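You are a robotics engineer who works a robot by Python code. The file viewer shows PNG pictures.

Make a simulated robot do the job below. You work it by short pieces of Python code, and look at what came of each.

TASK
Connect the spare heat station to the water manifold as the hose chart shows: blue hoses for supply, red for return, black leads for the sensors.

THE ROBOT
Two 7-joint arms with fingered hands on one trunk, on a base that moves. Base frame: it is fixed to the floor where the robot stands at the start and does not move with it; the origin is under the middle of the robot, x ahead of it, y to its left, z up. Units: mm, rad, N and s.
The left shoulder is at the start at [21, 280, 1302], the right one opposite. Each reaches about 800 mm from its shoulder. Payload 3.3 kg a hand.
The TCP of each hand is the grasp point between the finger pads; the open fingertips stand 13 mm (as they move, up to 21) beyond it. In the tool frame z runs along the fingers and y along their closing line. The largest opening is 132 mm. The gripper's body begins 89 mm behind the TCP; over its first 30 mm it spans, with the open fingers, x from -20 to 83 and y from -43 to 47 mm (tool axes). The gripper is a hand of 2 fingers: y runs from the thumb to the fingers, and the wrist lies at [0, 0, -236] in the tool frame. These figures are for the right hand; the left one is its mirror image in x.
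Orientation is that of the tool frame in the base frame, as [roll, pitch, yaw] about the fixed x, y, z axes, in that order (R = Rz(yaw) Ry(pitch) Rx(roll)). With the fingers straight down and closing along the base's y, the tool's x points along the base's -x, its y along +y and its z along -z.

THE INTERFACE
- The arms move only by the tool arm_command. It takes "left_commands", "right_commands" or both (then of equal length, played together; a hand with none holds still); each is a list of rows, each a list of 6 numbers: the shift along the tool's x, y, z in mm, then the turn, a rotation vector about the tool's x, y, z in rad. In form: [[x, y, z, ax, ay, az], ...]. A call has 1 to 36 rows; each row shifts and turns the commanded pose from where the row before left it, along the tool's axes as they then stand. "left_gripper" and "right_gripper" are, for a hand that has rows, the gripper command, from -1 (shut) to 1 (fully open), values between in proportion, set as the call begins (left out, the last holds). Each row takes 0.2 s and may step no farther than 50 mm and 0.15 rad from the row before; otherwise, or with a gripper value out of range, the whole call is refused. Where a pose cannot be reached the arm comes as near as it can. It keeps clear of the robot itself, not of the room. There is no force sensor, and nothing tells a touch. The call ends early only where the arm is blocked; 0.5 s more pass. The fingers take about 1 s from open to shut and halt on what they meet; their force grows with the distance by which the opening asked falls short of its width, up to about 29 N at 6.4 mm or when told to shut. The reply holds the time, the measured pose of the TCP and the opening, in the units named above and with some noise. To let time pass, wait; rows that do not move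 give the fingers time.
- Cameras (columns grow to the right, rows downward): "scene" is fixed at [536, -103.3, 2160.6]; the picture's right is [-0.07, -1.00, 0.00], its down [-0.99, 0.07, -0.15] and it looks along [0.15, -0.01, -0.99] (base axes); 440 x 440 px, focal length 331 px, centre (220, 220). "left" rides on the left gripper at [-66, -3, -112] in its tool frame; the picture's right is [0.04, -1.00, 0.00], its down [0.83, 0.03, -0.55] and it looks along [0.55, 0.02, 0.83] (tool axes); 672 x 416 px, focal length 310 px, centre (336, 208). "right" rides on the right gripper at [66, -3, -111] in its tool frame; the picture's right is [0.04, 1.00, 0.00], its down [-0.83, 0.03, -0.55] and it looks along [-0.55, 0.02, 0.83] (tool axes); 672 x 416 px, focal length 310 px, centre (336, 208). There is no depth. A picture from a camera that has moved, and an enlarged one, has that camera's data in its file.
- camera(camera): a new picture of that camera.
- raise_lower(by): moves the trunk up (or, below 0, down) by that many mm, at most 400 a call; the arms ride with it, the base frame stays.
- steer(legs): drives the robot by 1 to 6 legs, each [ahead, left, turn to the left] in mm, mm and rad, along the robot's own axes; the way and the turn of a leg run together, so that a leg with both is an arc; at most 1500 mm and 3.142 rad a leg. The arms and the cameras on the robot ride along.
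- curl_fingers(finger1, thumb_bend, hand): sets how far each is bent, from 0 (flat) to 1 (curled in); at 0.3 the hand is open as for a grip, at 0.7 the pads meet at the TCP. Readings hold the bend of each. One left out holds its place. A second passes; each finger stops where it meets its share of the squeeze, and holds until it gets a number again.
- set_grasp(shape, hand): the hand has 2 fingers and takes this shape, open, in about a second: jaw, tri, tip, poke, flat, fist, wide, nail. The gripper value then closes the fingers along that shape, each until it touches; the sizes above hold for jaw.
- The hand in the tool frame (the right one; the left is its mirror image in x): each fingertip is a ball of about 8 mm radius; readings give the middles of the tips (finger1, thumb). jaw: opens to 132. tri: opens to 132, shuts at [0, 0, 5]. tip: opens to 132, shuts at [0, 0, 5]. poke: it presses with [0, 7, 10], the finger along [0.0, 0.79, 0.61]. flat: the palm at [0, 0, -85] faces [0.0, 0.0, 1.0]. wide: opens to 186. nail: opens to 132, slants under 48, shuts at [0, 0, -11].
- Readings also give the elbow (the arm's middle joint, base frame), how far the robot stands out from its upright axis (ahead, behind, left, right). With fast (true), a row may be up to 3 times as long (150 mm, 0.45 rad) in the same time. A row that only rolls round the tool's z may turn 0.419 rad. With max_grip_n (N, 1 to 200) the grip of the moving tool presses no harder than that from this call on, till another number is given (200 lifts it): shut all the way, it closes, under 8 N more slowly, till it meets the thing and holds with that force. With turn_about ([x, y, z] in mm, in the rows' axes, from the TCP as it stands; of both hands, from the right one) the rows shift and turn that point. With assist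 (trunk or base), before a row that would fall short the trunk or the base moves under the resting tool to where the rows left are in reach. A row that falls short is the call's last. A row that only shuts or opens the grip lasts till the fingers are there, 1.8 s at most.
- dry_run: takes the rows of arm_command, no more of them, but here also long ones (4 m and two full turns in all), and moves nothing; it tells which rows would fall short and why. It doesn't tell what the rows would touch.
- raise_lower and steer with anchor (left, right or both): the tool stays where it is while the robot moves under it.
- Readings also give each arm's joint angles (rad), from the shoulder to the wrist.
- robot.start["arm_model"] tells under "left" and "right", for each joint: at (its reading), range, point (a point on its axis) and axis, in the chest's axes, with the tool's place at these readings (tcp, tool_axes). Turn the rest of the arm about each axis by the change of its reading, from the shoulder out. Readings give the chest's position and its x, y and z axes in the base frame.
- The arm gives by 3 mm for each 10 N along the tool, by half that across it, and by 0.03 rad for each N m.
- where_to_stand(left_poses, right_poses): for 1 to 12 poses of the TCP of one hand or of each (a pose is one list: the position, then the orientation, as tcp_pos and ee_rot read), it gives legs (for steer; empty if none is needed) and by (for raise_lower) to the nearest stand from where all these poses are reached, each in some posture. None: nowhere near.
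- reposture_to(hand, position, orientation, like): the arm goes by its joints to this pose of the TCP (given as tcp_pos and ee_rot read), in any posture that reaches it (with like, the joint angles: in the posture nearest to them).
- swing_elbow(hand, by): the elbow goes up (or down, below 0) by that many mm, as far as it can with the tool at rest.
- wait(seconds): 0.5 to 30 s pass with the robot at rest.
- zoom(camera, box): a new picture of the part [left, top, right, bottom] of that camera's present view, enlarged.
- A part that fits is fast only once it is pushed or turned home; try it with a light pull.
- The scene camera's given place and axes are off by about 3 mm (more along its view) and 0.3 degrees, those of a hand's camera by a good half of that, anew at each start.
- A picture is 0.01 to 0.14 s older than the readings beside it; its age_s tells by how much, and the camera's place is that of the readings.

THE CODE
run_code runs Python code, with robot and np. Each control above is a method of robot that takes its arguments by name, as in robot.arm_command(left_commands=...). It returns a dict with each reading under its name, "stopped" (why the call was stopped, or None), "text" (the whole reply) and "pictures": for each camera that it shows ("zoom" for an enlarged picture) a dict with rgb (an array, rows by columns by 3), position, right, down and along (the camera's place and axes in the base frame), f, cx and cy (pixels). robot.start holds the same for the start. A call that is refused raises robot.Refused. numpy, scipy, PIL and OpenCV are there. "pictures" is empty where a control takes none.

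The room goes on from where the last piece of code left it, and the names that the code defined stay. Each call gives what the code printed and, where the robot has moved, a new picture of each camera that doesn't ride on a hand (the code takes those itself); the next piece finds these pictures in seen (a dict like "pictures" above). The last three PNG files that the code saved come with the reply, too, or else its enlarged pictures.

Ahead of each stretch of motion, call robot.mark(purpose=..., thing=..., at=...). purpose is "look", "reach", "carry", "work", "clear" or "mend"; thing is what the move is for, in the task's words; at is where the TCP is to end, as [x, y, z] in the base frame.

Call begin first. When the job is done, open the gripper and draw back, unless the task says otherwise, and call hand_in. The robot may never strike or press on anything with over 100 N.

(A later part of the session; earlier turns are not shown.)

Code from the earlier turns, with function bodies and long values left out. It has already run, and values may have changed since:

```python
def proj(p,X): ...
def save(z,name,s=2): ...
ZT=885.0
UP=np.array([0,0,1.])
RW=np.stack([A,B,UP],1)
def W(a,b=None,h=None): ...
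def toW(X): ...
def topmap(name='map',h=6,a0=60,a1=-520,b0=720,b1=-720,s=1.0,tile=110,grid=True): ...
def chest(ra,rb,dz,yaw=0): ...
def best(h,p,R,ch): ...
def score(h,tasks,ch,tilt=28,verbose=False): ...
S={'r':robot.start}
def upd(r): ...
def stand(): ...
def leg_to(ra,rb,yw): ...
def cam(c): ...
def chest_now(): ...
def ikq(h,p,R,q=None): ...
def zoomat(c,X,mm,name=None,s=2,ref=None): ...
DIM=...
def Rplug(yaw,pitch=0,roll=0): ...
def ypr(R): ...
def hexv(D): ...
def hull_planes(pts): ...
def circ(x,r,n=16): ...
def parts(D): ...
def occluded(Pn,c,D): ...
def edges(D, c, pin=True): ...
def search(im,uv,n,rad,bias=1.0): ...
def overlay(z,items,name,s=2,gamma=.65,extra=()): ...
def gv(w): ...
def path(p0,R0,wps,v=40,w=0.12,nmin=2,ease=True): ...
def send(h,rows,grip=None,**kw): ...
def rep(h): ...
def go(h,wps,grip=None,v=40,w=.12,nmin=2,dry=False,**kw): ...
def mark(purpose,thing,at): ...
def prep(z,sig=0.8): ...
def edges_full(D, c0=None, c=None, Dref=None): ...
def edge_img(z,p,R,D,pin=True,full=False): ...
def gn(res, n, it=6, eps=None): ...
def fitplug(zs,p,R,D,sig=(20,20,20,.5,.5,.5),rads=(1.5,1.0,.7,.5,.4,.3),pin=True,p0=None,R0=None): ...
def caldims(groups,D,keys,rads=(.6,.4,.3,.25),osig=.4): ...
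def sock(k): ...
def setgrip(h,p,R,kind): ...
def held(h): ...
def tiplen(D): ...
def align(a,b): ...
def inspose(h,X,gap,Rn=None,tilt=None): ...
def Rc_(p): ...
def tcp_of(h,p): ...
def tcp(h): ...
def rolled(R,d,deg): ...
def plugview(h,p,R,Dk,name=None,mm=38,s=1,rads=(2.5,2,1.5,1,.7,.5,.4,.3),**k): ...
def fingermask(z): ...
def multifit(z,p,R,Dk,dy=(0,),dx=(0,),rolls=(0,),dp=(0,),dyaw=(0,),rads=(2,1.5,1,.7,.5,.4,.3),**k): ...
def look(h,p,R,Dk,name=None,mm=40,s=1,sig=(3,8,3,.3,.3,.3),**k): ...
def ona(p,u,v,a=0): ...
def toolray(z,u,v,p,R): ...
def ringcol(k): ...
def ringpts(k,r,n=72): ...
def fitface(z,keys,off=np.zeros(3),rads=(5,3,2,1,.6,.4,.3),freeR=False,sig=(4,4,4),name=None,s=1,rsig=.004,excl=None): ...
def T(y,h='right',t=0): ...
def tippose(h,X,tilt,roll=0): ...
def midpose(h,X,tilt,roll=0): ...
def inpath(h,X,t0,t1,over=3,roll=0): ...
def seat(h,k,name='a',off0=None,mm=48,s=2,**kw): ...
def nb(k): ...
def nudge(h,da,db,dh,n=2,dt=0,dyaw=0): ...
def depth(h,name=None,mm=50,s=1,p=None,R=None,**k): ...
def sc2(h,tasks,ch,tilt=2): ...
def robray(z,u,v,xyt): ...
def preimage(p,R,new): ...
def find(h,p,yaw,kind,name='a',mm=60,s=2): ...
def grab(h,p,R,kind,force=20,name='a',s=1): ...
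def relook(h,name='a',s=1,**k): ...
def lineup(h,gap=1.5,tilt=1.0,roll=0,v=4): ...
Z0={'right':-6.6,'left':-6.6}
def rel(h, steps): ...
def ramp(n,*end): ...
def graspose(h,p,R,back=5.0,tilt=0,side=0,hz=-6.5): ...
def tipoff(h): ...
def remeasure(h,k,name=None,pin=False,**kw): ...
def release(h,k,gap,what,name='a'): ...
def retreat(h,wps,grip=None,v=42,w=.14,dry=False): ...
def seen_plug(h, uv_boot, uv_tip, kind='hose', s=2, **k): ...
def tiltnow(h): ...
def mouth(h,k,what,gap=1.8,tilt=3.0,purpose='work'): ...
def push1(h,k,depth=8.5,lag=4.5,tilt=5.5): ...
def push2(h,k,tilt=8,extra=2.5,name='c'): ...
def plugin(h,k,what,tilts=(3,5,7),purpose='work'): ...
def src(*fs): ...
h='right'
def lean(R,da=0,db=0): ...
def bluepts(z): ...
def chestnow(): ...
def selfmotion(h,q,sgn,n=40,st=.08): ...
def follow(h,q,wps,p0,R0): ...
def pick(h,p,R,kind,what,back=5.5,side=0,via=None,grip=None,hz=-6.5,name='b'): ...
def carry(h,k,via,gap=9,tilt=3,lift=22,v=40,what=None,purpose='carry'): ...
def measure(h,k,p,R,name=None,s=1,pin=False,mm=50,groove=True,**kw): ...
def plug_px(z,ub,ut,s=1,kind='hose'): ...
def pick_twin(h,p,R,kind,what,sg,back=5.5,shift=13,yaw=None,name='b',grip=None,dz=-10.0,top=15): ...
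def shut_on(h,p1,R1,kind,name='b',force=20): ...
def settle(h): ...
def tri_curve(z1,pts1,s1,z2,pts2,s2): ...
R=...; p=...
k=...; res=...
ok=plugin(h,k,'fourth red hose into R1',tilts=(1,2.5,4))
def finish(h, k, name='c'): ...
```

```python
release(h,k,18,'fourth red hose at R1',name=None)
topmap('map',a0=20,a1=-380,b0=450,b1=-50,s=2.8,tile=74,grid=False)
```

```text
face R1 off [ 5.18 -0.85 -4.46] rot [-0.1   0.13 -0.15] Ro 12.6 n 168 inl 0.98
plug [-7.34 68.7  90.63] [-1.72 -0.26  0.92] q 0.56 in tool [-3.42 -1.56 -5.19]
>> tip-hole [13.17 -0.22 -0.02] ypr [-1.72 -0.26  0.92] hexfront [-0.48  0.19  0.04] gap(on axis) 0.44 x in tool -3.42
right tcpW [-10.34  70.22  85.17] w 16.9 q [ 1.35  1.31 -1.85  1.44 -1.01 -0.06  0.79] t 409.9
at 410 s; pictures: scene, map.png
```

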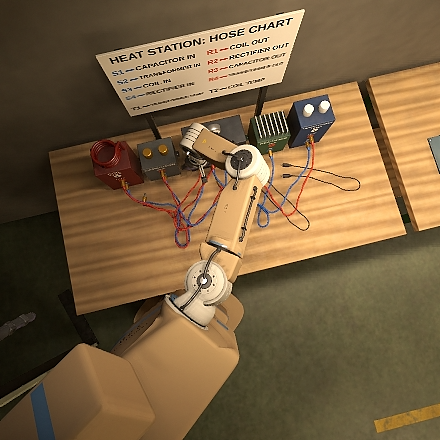

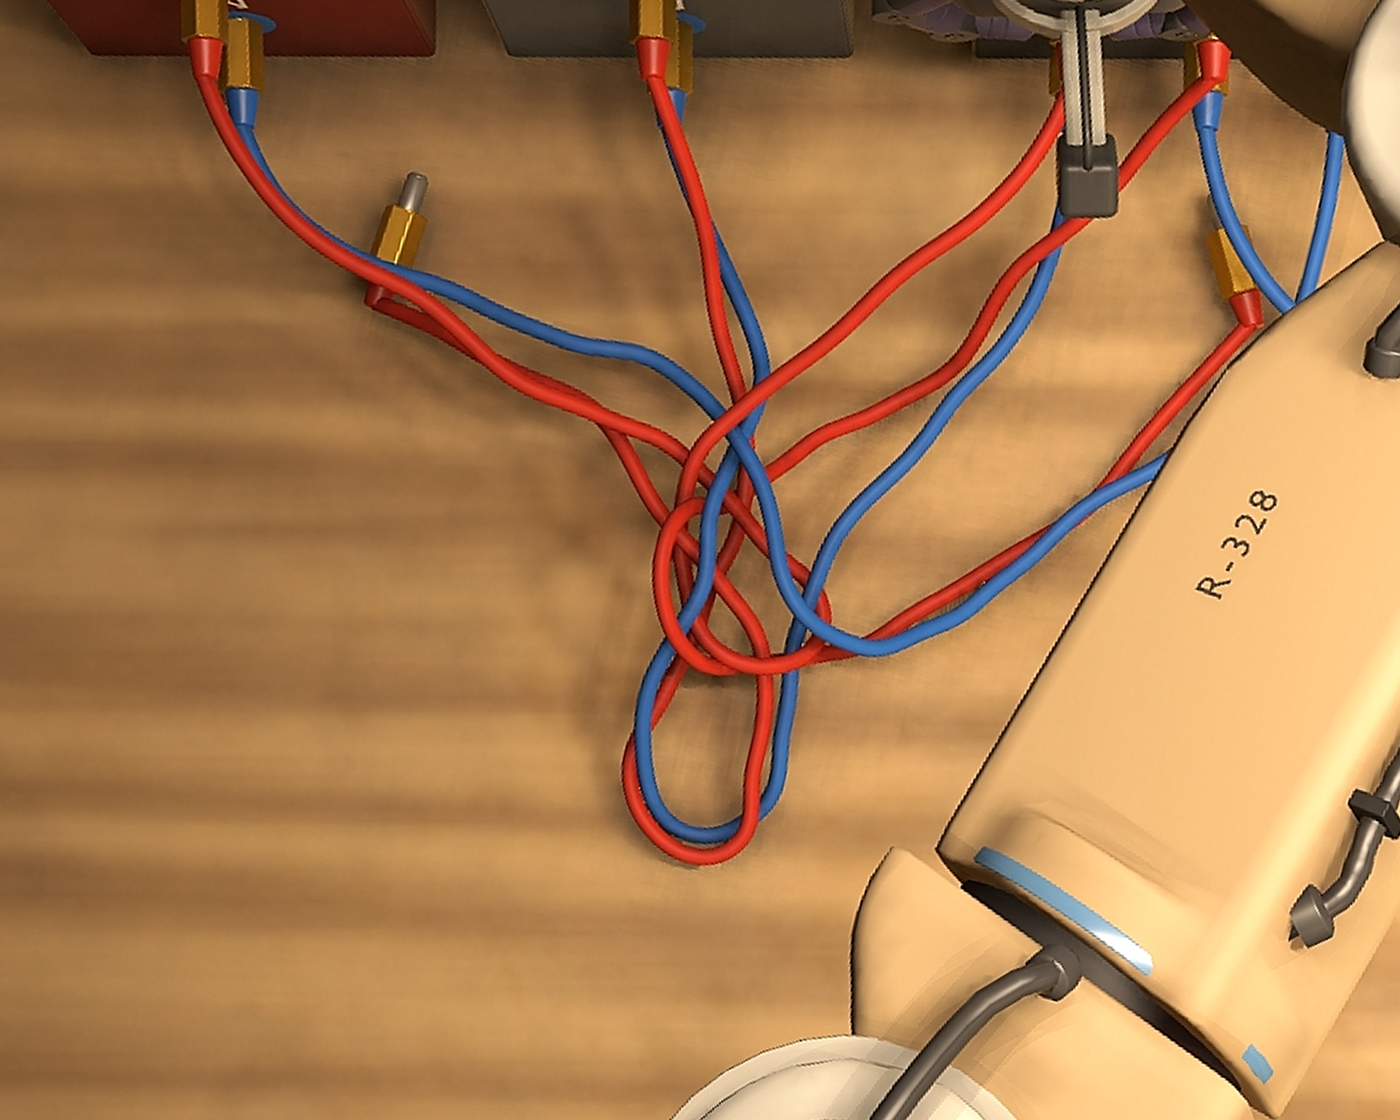

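```python
p0=W(-64,307,3.5)
wp=[(W(-72,150,128),T(-5),35),(W(-78,255,118),T(-15),35),(W(-72,280,62),T(-20),25)]
r=retreat(h,wp,dry=True)
if 'every row' in r['text']:
    mark('reach','third red hose, second plug',W(-69,309,-7))
    pt,Rt=tcp(h);rows=path(pt,Rt,[(pt+RW@[-14,0,22],Rt,14)]+wp,42,.14)
    send(h,rows[:4]);send(h,rows[4:],grip=22);rep(h)
    save(cam('right'),'b',s=2)
    p,R,q=find(h,p0,-20,'hose',name='a',s=1)
```

```text
12 every row is in reach
right fingertips at the last pose, as now bent (base frame): [[826.0, 163.0, 957.0], [820.0, 128.0, 957.0]]
right tcpW [-71.4  281.95  61.58] w 20.5 q [ 1.35  0.76 -1.84  1.4  -1.12 -0.09  1.65] t 414.4
found [-62.81 311.31   2.9 ] [-18.58   0.17  -1.08] q 0.43
at 414 s; pictures: scene, b.png, a.png
```

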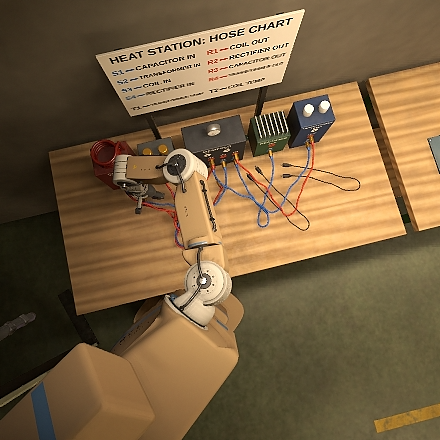

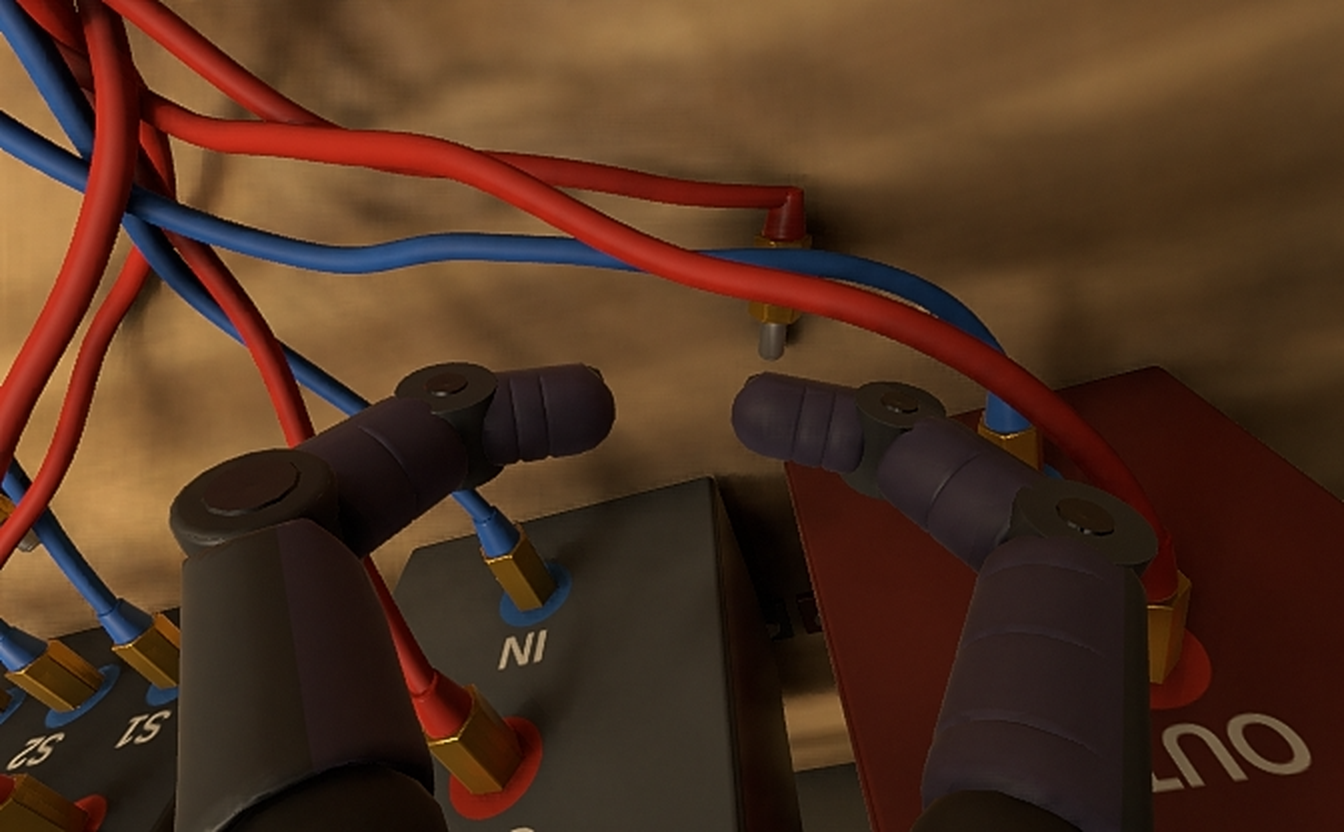

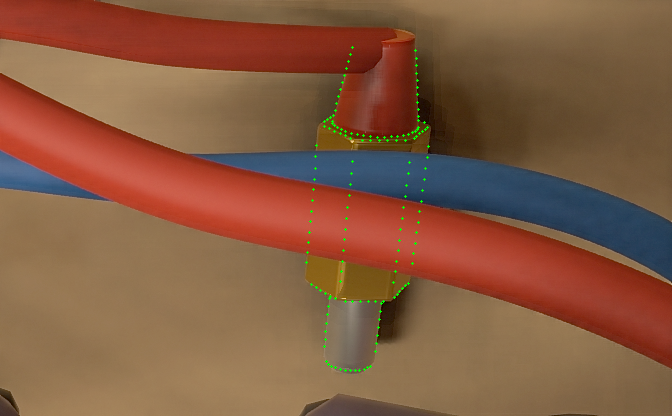

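```python
sc=robot.start['pictures']['scene'];z=cam(h)
def mp(pts,a0=20,b0=450,s=2.8): return [tuple(proj(sc,W(a0-y/s,b0-x/s,6))) for x,y in pts]
print('blue');bl=tri_curve(z,[(1003,390),(975,330),(920,283),(850,265),(740,260),(600,252),(470,248),(350,258)],2,sc,mp([(243,125),(258,165),(280,200),(340,248),(420,280),(520,320),(630,350),(700,392)]),1)
print('red');rd=tri_curve(z,[(1155,540),(1110,465),(1040,397),(950,340),(850,302),(750,280),(650,255),(550,200),(450,158)],2,sc,mp([(207,80),(218,120),(240,165),(300,230),(380,275),(450,325),(520,380),(600,415),(690,455)]),1)
Ry=Rplug(ypr(R)[0]);c0=p+Ry@[-5,0,0]
for nm,L in(('blue',bl),('red',rd)): print(nm,[tuple((Ry.T@(x-c0)).round()) for x in L])
```

```text
blue
(1003, 390) [-67.62 337.37  86.58] 0.02
(975, 330) [-41.18 355.76  24.23] 0.44
(920, 283) [-59.22 343.56  24.5 ] 0.05
(850, 265) [-75.91 324.85  39.67] 0.01
(740, 260) [-86.83 301.86  45.98] 0.03
(600, 252) [-98.41 275.    49.02] 0.02
(470, 248) [-106.72  248.99   46.45] 0.0
(350, 258) [-113.56  227.68   52.47] 0.01
red
(1155, 540) [-45.52 351.99 103.94] 0.02
(1110, 465) [-68.92 341.07 109.36] 0.0
(1040, 397) [-73.35 337.82  97.75] 0.01
(950, 340) [-82.87 328.07  91.82] 0.01
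(850, 302) [-89.04 316.51  83.43] 0.04
(750, 280) [-95.89 302.57  79.96] 0.05
(650, 255) [-105.22  289.28   82.52] 0.07
(550, 200) [-114.67  274.57   68.27] 0.05
(450, 158) [-125.44  261.84   67.66] 0.0
blue [(np.float64(-8.0), np.float64(23.0), np.float64(84.0)), (np.float64(11.0), np.float64(49.0), np.float64(21.0)), (np.float64(-2.0), np.float64(32.0), np.float64(22.0)), (np.float64(-12.0), np.float64(9.0), np.float64(37.0)), (np.float64(-15.0), np.float64(-17.0), np.float64(43.0)), (np.float64(-17.0), np.float64(-46.0), np.float64(46.0)), (np.float64(-17.0), np.float64(-73.0), np.float64(44.0)), (np.float64(-16.0), np.float64(-95.0), np.float64(50.0))]
red [(np.float64(8.0), np.float64(44.0), np.float64(101.0)), (np.float64(-10.0), np.float64(26.0), np.float64(106.0)), (np.float64(-13.0), np.float64(22.0), np.float64(95.0)), (np.float64(-19.0), np.float64(10.0), np.float64(89.0)), (np.float64(-22.0), np.float64(-3.0), np.float64(81.0)), (np.float64(-24.0), np.float64(-19.0), np.float64(77.0)), (np.float64(-28.0), np.float64(-34.0), np.float64(80.0)), (np.float64(-32.0), np.float64(-51.0), np.float64(65.0)), (np.float64(-39.0), np.float64(-67.0), np.float64(65.0))]
at 414 s; pictures: none, as the robot has not moved
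```

```python
pg,Rg=graspose(h,p,R,back=5.0,hz=toW(p)[2]-9.8)
go(h,[(pg+Ry@[7,-20,42],Rg,18),(pg+Ry@[5,-5,22],Rg,14),(pg+Ry@[2.5,0,12],Rg,8),(pg,Rg,6)],grip=23)
save(cam('right'),'b',s=2)
p1,R1,q=look(h,p,R,DIM['hose'],'a',mm=48,dy=(-1.5,1.5))
```

```text
rows 9 err [3.28 1.03 4.59] [ 1.13 -0.03 -0.65]
right tcpW [-64.12 314.4   -2.32] w 22.5 q [ 1.21  0.56 -1.87  1.04 -0.98 -0.03  1.51] t 416.4
plug [-62.74 309.75   1.04] [-16.23   7.12  -5.28] q 0.19 in tool [-2.81 -3.88 -3.45]
at 416 s; pictures: scene, b.png, a.png
```

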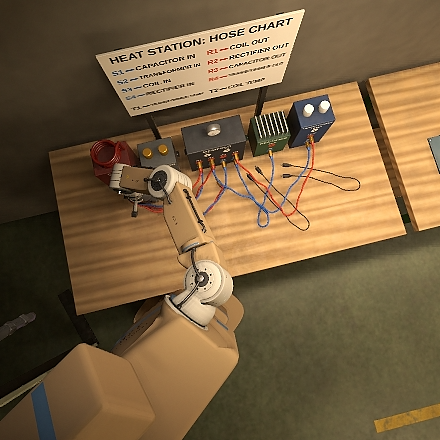

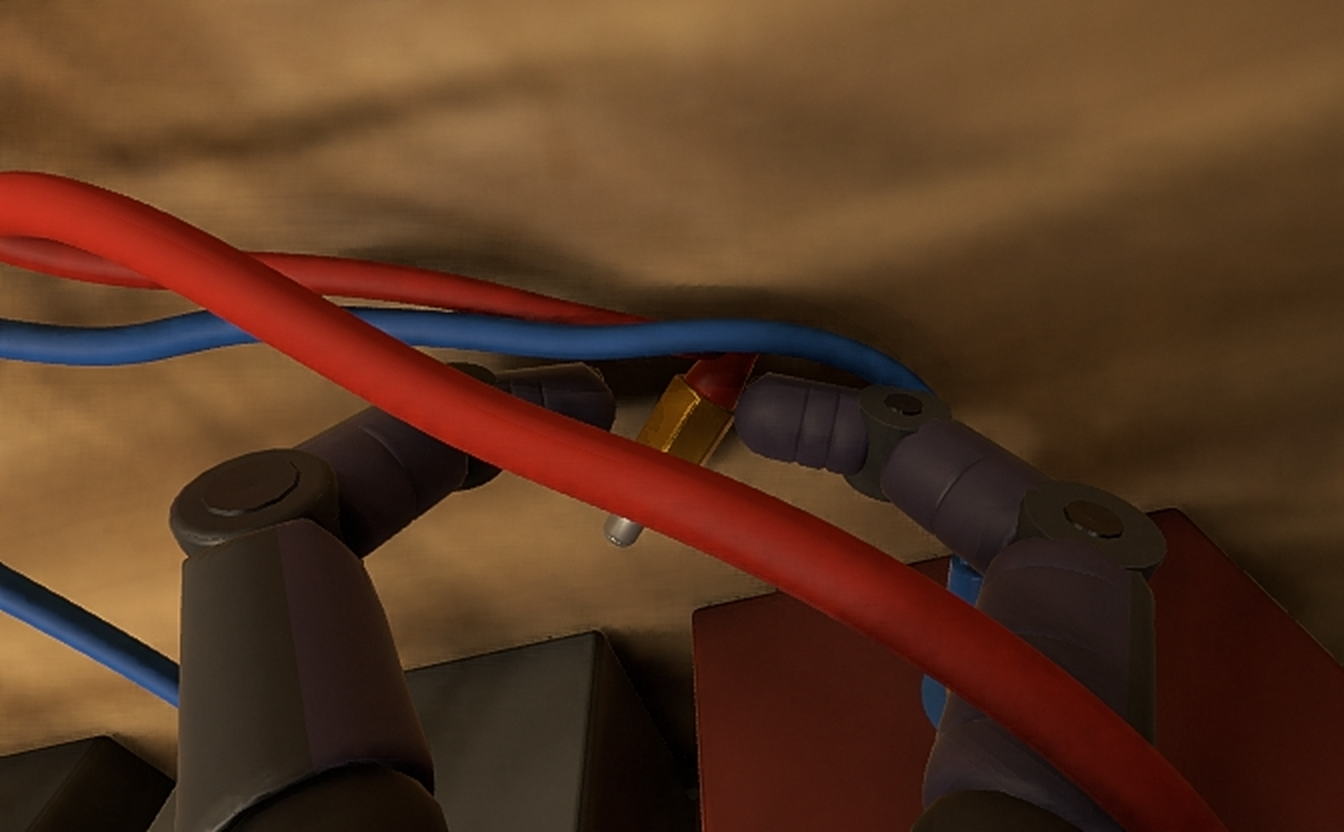

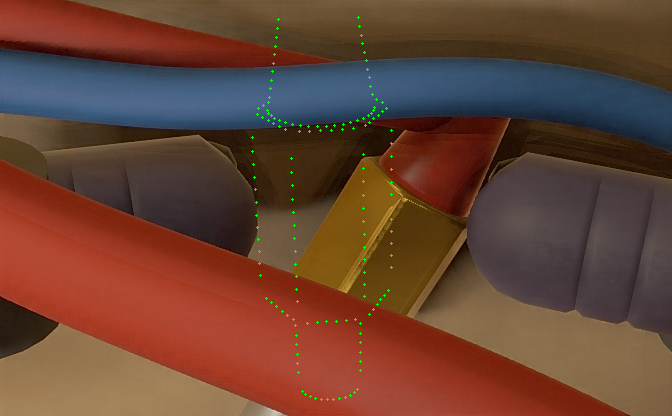

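```python
pt,Rt=tcp(h)
send(h,[[-1,-6,-2.5,0,0,0],[-1,-9,0,0,0,0],[0,-9,1.0,0,0,0],[0,-5,1.0,0,0,0]]);rep(h)
save(cam('right'),'b',s=2)
```

```text
right tcpW [-74.34 284.8   -5.98] w 23.1 q [ 1.19  0.66 -1.86  1.17 -0.97 -0.08  1.52] t 417.6
at 418 s; pictures: scene, b.png
```

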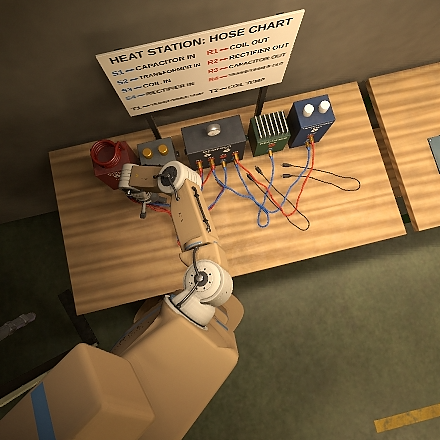

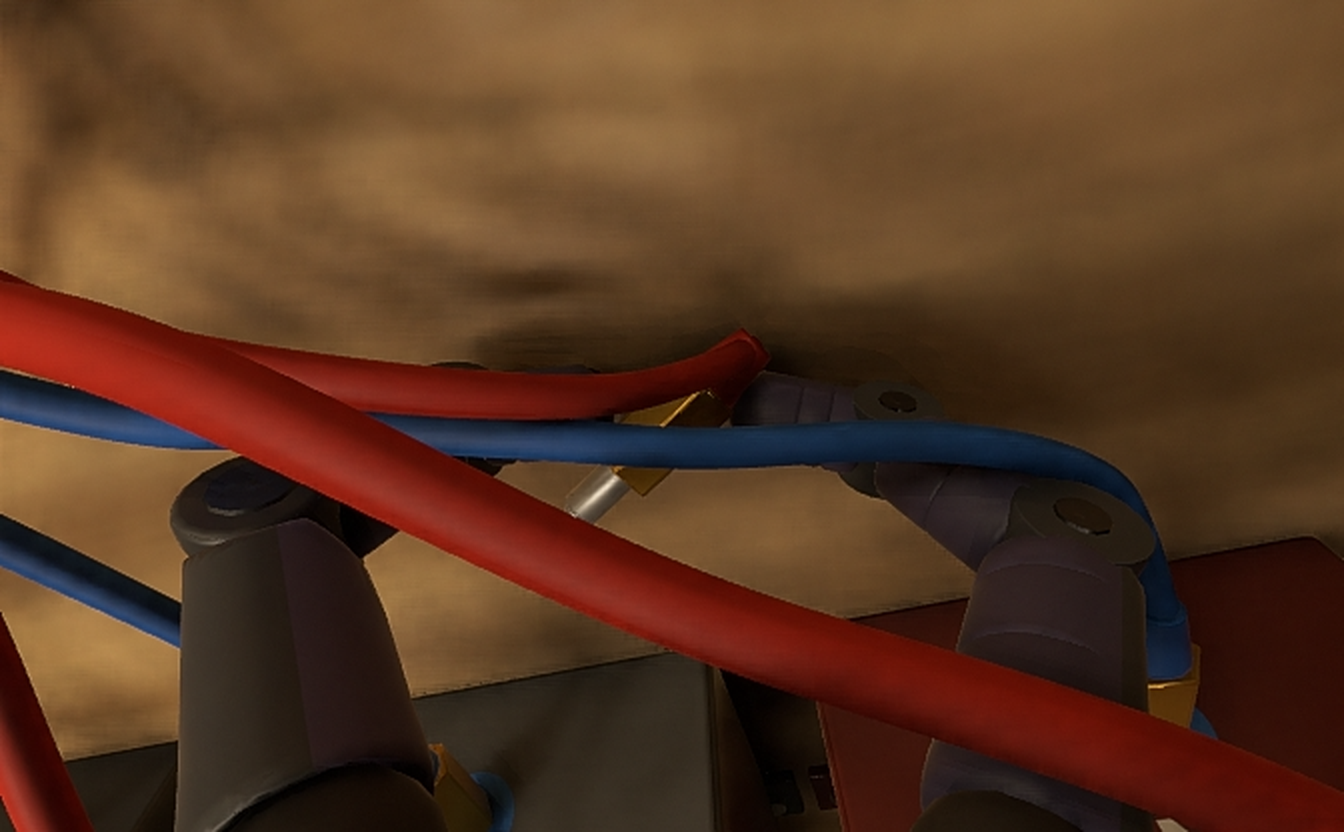

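```python
z=cam(h);pt,Rt=tcp(h)
p,R=plug_px(z,(752,352),(577,510),2)
save(zoomat(h,p,60),'a',s=1.5);print(Rt.T@(p-pt))
```

```text
[-68.83 280.55   3.5 ] -58.8 len 52.8
[-6.49 -2.12 -9.62]
at 418 s; pictures: a.png
```

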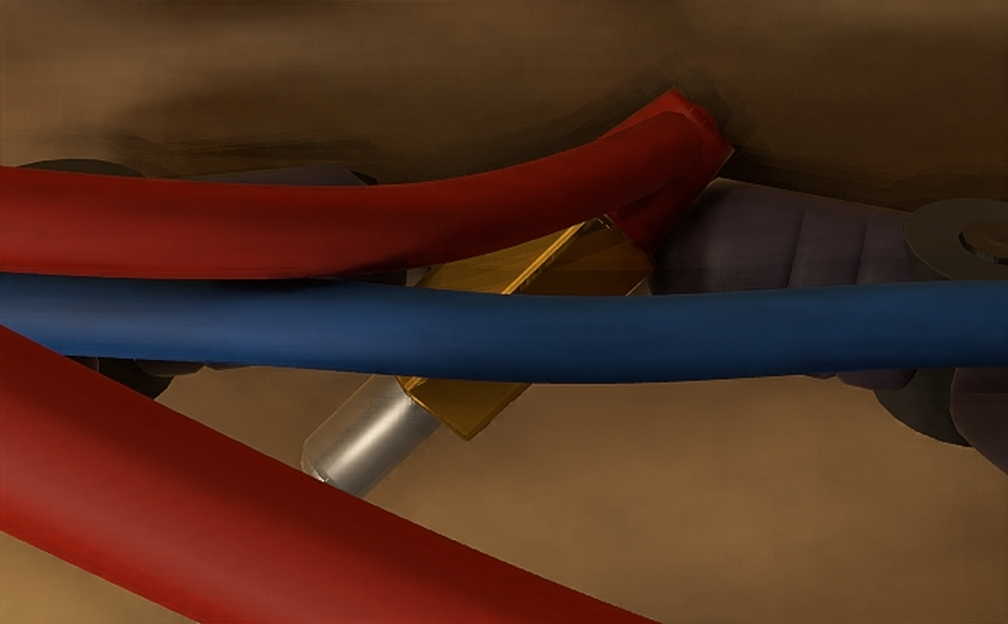

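```python
c=p+Rplug(-52)@[-4,-4,0];c[2]=ZT-7;Rg=T(-44)
go(h,[(c,Rg,5)],w=.1);save(zoomat(h,p,70),'a',s=1.5);save(cam(h),'b',s=1.5)
```

```text
rows 6 err [-0.98  2.01  1.23] [ 0.19 -0.08  0.13]
right tcpW [-75.43 283.26  -5.77] w 22.5 q [ 1.15  0.67 -1.77  1.17 -1.01 -0.13  1.92] t 419.6
at 420 s; pictures: scene, a.png, b.png
```

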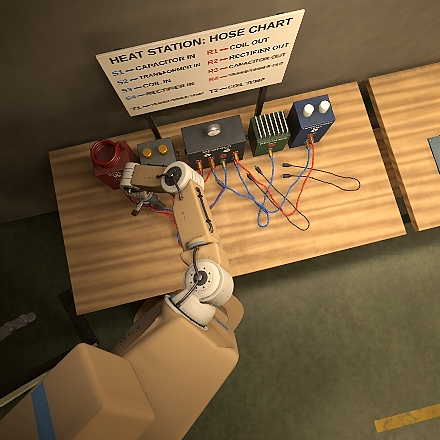

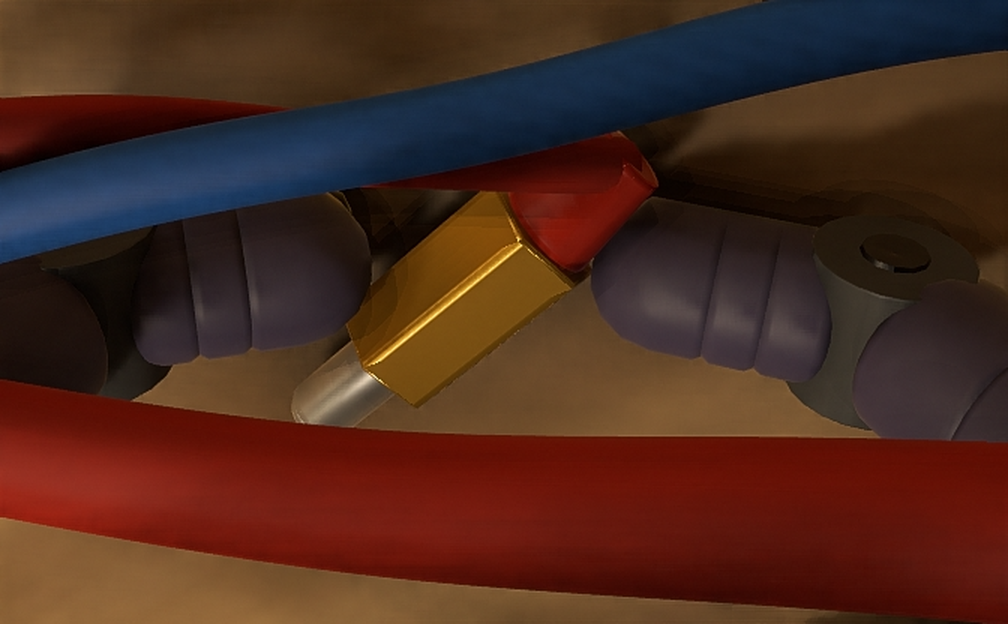

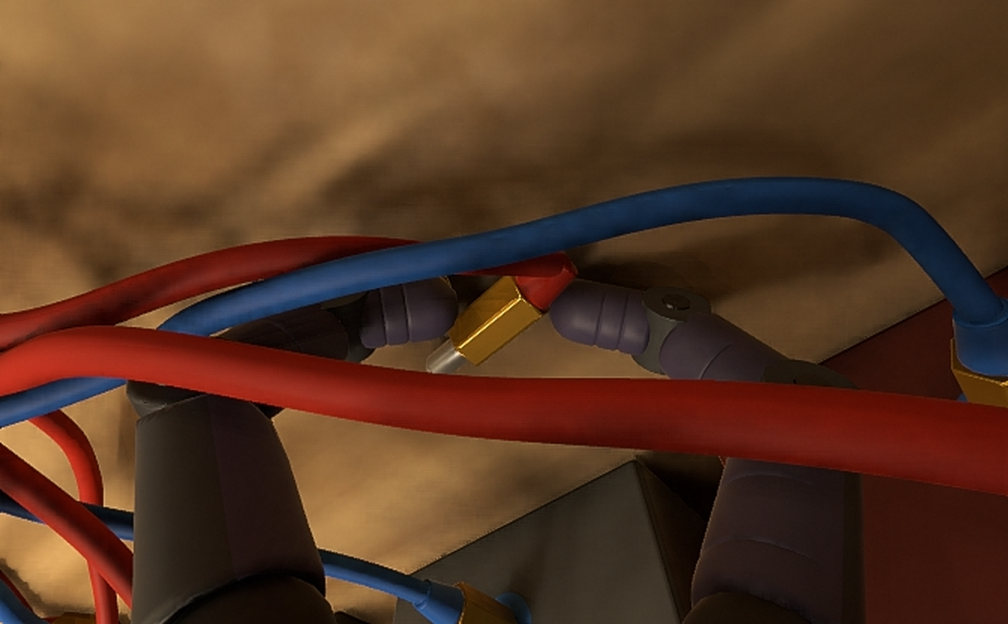

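```python
send(h,[[-3.0,-1.0,0.5,0,0,0],[-2.0,-1.0,0.5,0,0,0]])
save(zoomat(h,p,70),'b',s=1)
send(h,[[0]*6]*4,grip=0,max_grip_n=20);rep(h);print(S['r']['right_fingertips'])
save(zoomat(h,p,70),'a',s=1.5)
```

```text
right tcpW [-72.01 278.14  -7.  ] w 11.6 q [ 1.14  0.68 -1.77  1.16 -1.01 -0.13  1.91] t 422.0
[[-0.5, 12.3, -12.5], [0.2, -12.8, -12.0]]
at 422 s; pictures: scene, b.png, a.png
```

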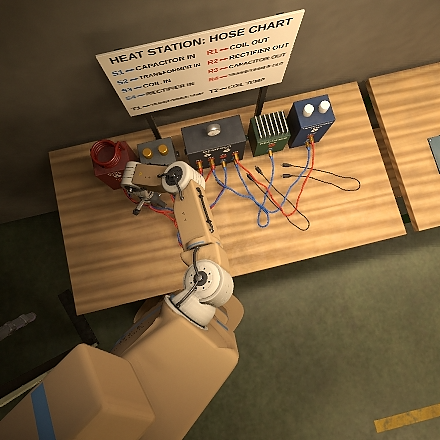

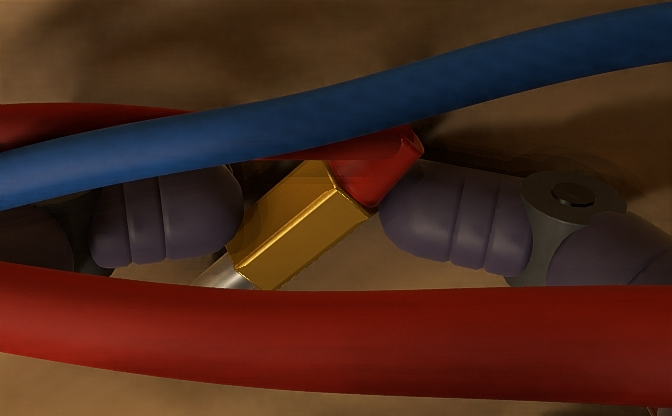

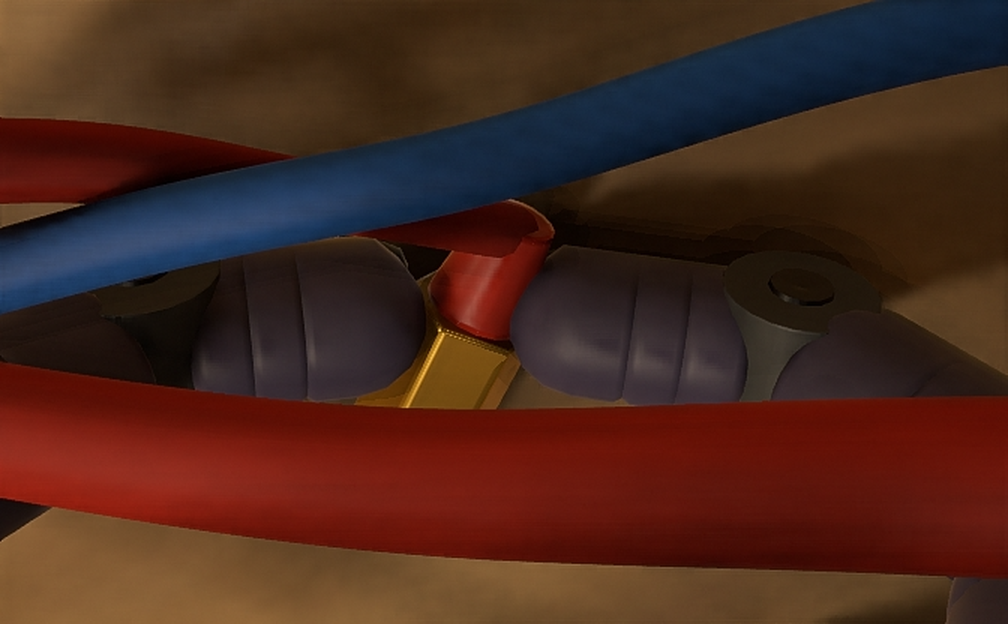

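```python
pt,Rt=tcp(h)
wp=[(pt+UP*25,Rt,12),(W(-82,268,70),T(-44),22),(W(-108,215,132),T(-48),28),(W(-150,115,140),T(-55),28),(W(-190,35,112),T(-62),25)]
r=go(h,wp,dry=True)
if 'every row' in r['text']:
    mark('mend','third red hose, second plug',W(-245,-20,-7))
    go(h,wp[:3]);save(cam(h),'b',s=1.5);pt,Rt=tcp(h);save(zoomat(h,pt+Rt@[-10,-3,-11],70),'a',s=1.5)
```

```text
17 every row is in reach
right fingertips at the last pose, as now bent (base frame): [[757.0, -111.0, 1007.0], [737.0, -127.0, 1008.0]]
rows 10 err [-0.35 -0.36 -0.42] [ 0.1  -0.32  0.04]
right tcpW [-108.35  214.64  131.58] w 6.3 q [ 1.47  1.08 -1.78  1.89 -1.3  -0.14  2.29] t 424.5
at 424 s; pictures: scene, b.png, a.png
```

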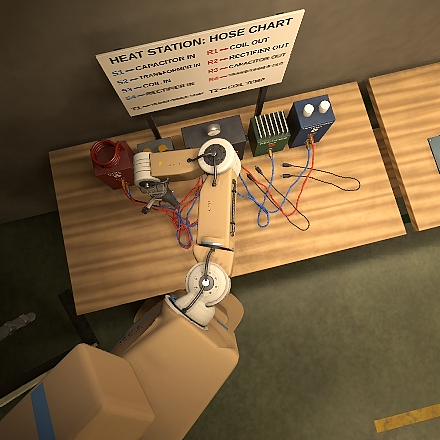

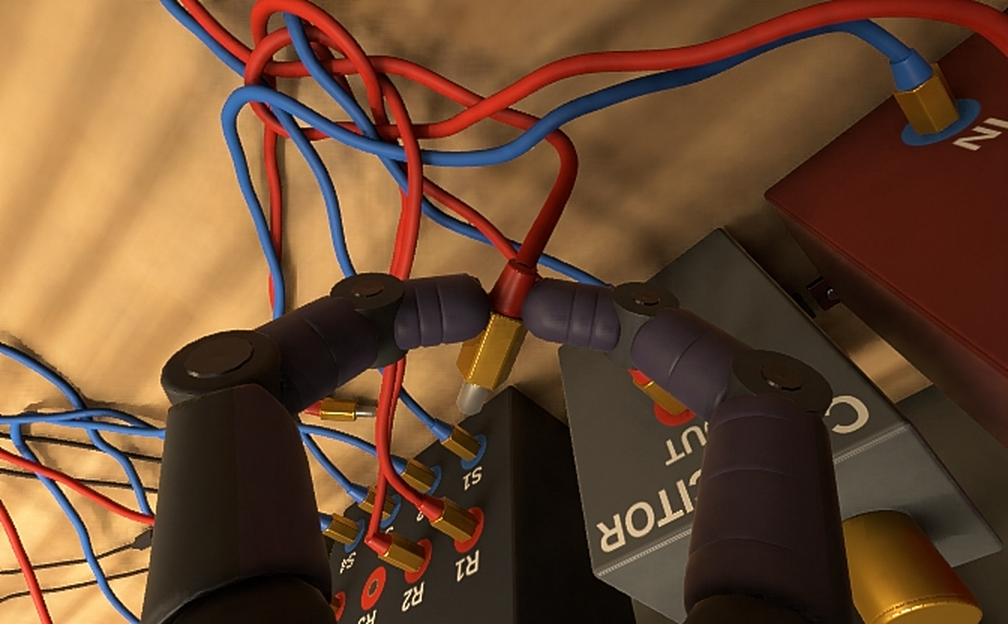

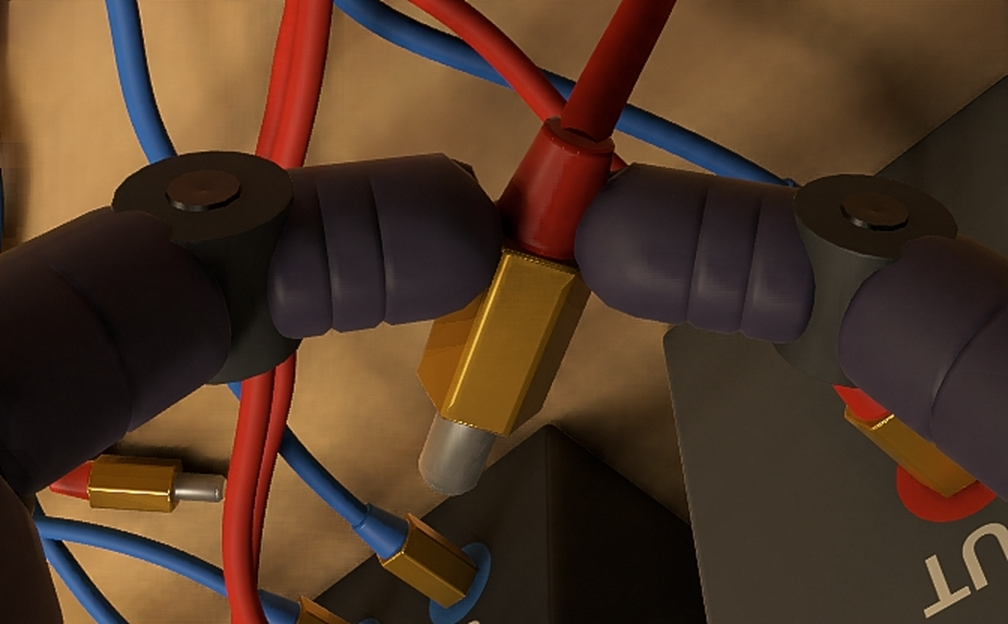

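```python
wp=[(W(-150,120,138),T(-52),30),(W(-205,25,95),T(-56),30),(W(-245,-18,30),T(-58),25),(W(-247,-14,-4),T(-58),10)]
r=go(h,wp,dry=True)
if 'every row' in r['text']:
    go(h,wp);save(cam(h),'b',s=1.5)
    topmap('map',a0=20,a1=-380,b0=400,b1=-100,s=2.8,tile=74,grid=False)
```

```text
16 every row is in reach
right fingertips at the last pose, as now bent (base frame): [[709.0, -169.0, 891.0], [691.0, -185.0, 892.0]]
rows 16 err [1.6  3.98 4.14] [ 0.08  0.13 -0.12]
right tcpW [-245.4   -10.02    0.14] w 6.3 q [ 1.04  1.55 -2.35  1.97 -0.27 -0.39  1.8 ] t 427.9
at 428 s; pictures: scene, b.png, map.png
```

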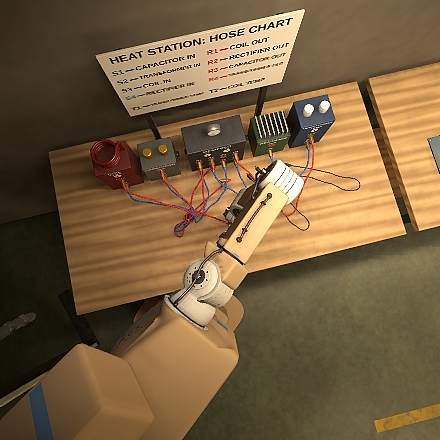

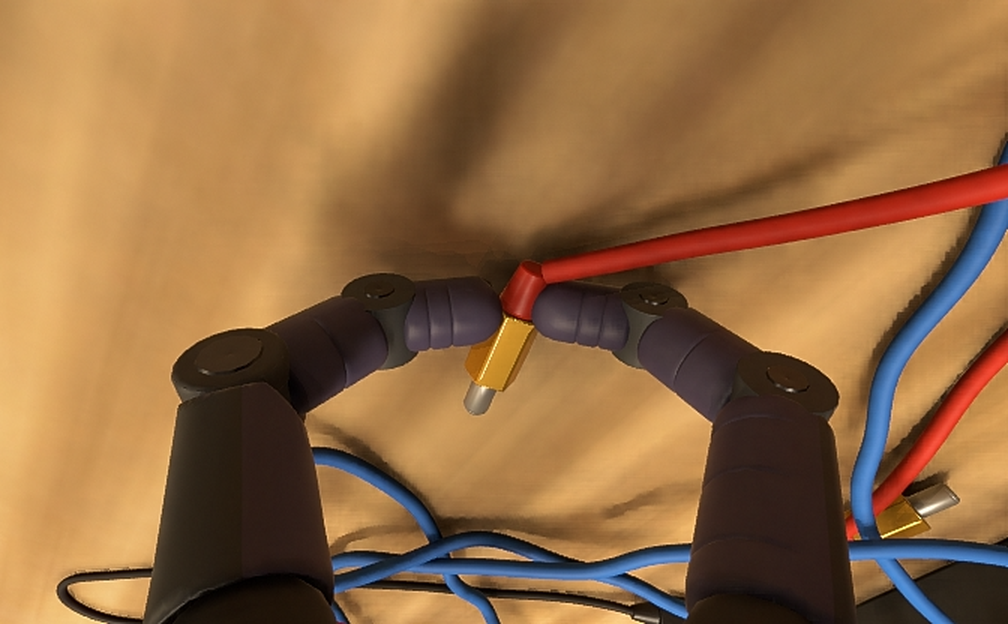

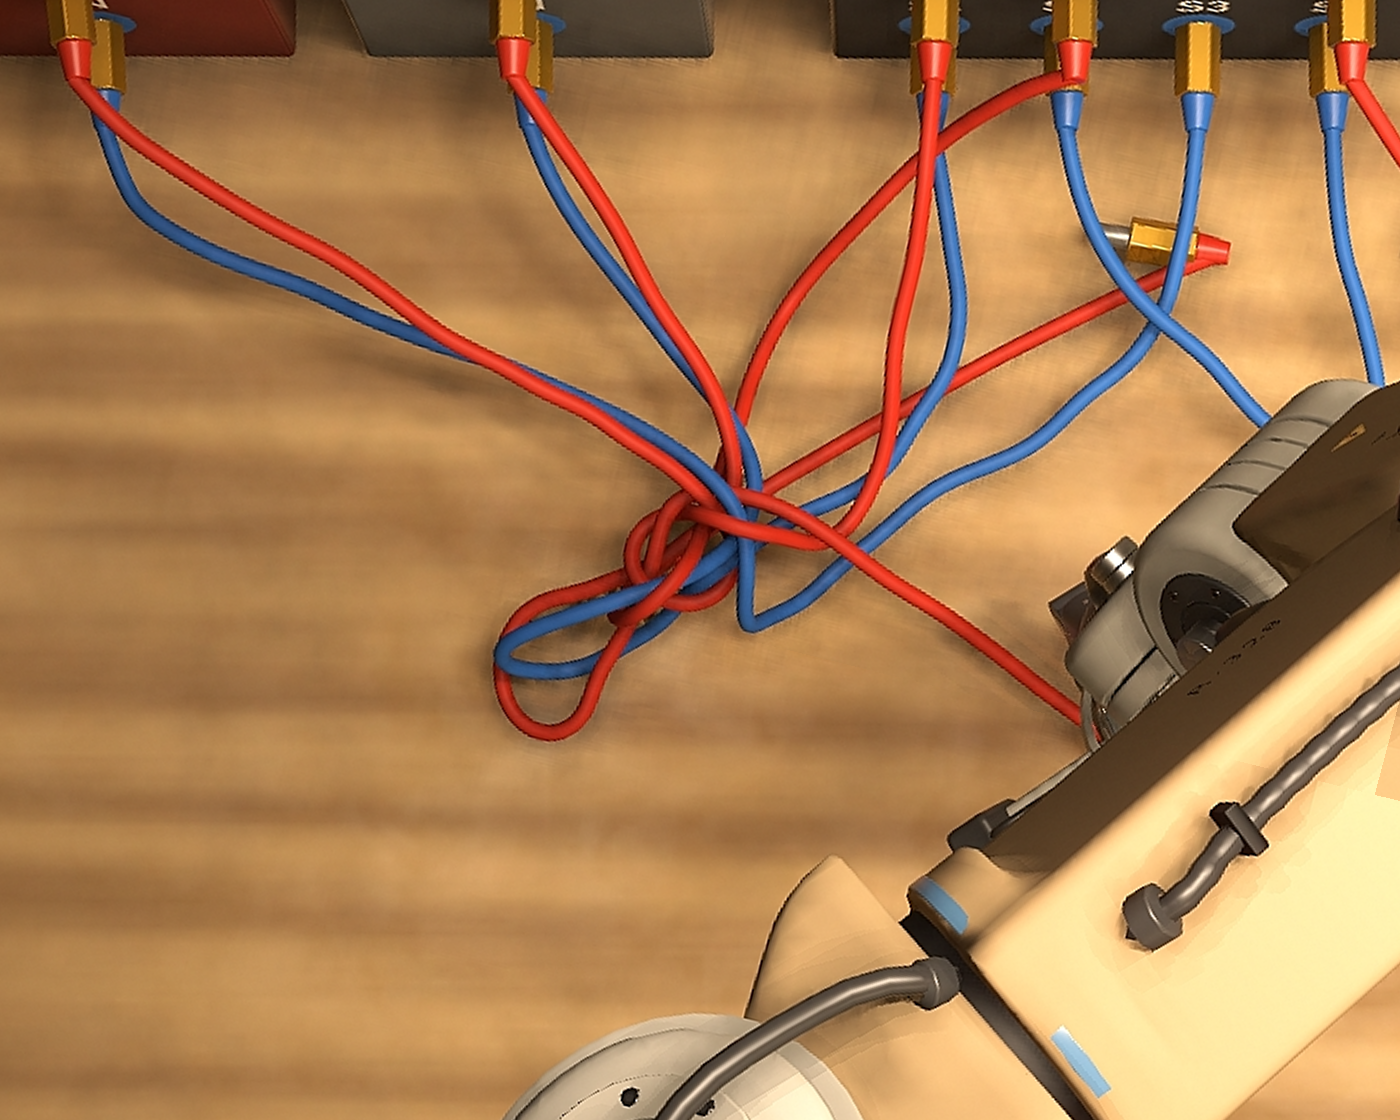

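```python
pt,Rt=tcp(h)
go(h,[(W(-232,12,2),Rt,15)]);save(cam(h),'b',s=1)
topmap('map',a0=-90,a1=-270,b0=250,b1=30,s=6,tile=74,grid=False)
```

```text
rows 4 err [-5.1  -5.81 -2.4 ] [-0.31  0.22  0.2 ]
right tcpW [-237.1     6.19   -0.4 ] w 6.0 q [ 1.07  1.5  -2.31  1.97 -0.36 -0.41  1.88] t 429.2
at 429 s; pictures: scene, b.png, map.png
```

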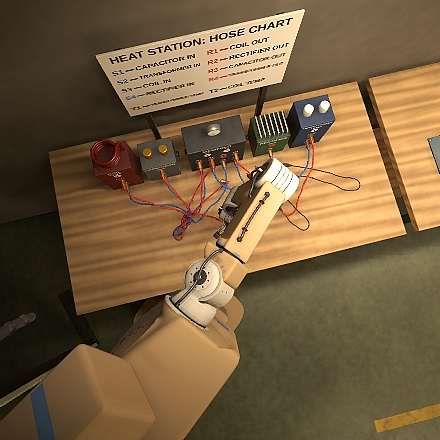

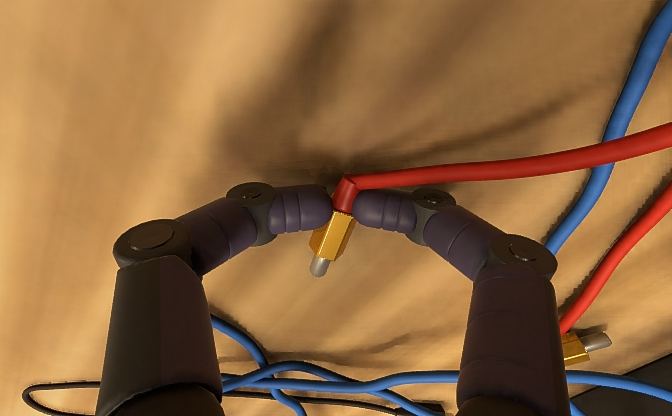

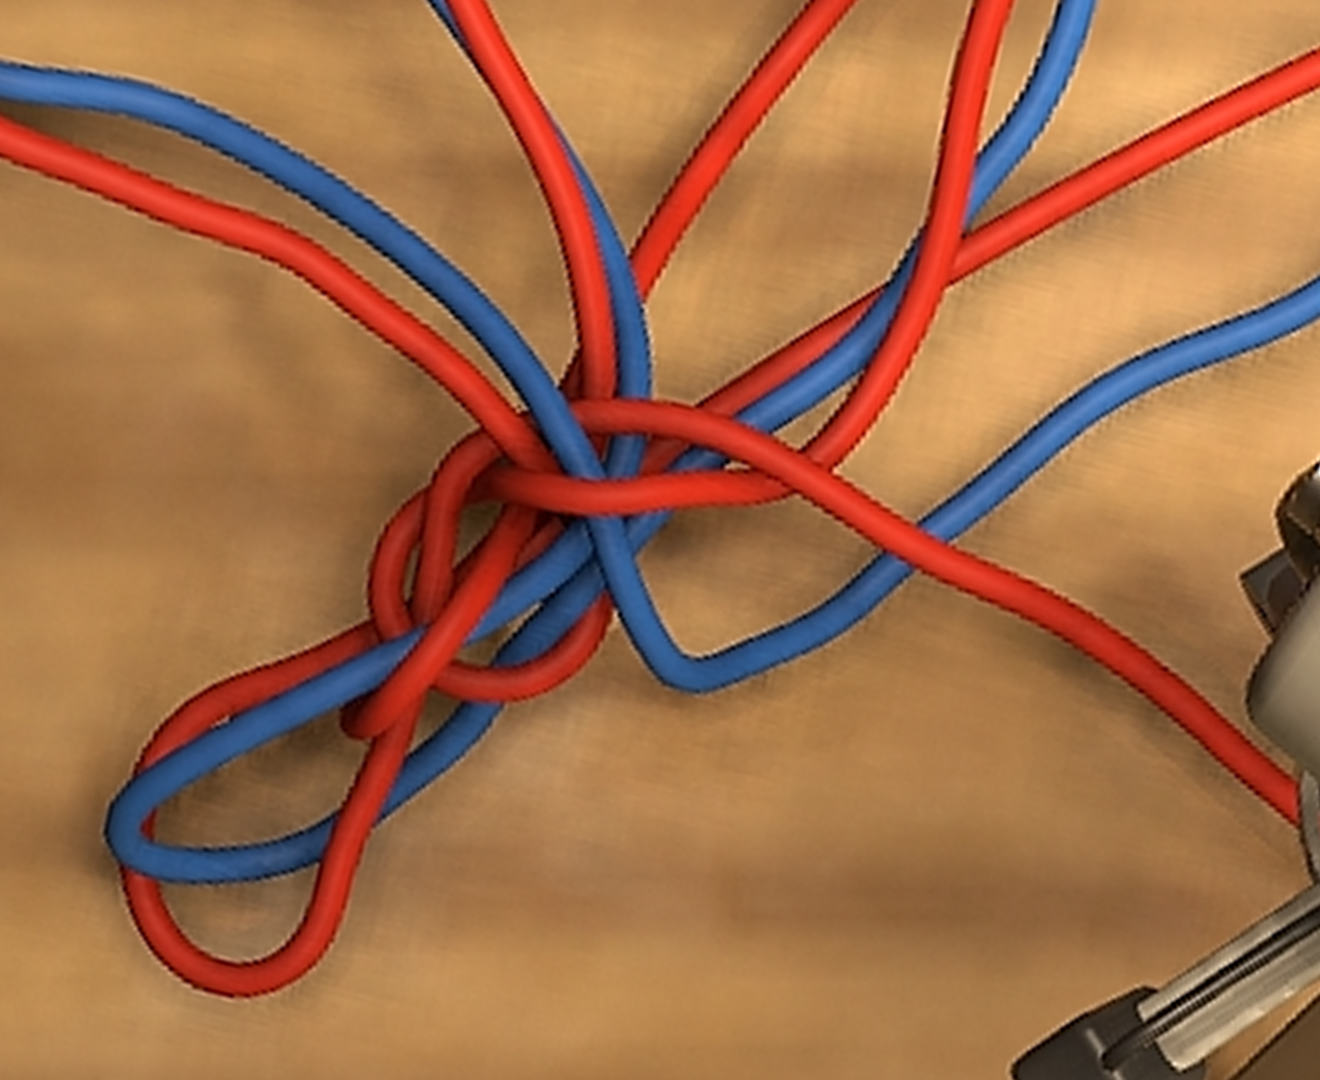

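```python
pt,Rt=tcp(h)
mark('mend','third red hose, second plug',W(-272,35,-5))
go(h,[(W(-255,18,5),T(-66),14),(W(-272,35,-4.5),T(-72),12)])
send(h,[[0]*6],grip=24,max_grip_n=20)
save(cam(h),'b',s=1.5)
topmap('map',a0=20,a1=-330,b0=300,b1=-150,s=3,tile=74,grid=False)
```

```text
rows 6 err [2.14 2.64 0.83] [-0.02 -0.01 -0.21]
right tcpW [-269.86   37.64   -3.67] w 5.5 q [ 0.88  1.43 -2.18  2.08 -0.33 -0.58  2.19] t 430.8
at 433 s; pictures: scene, b.png, map.png
```

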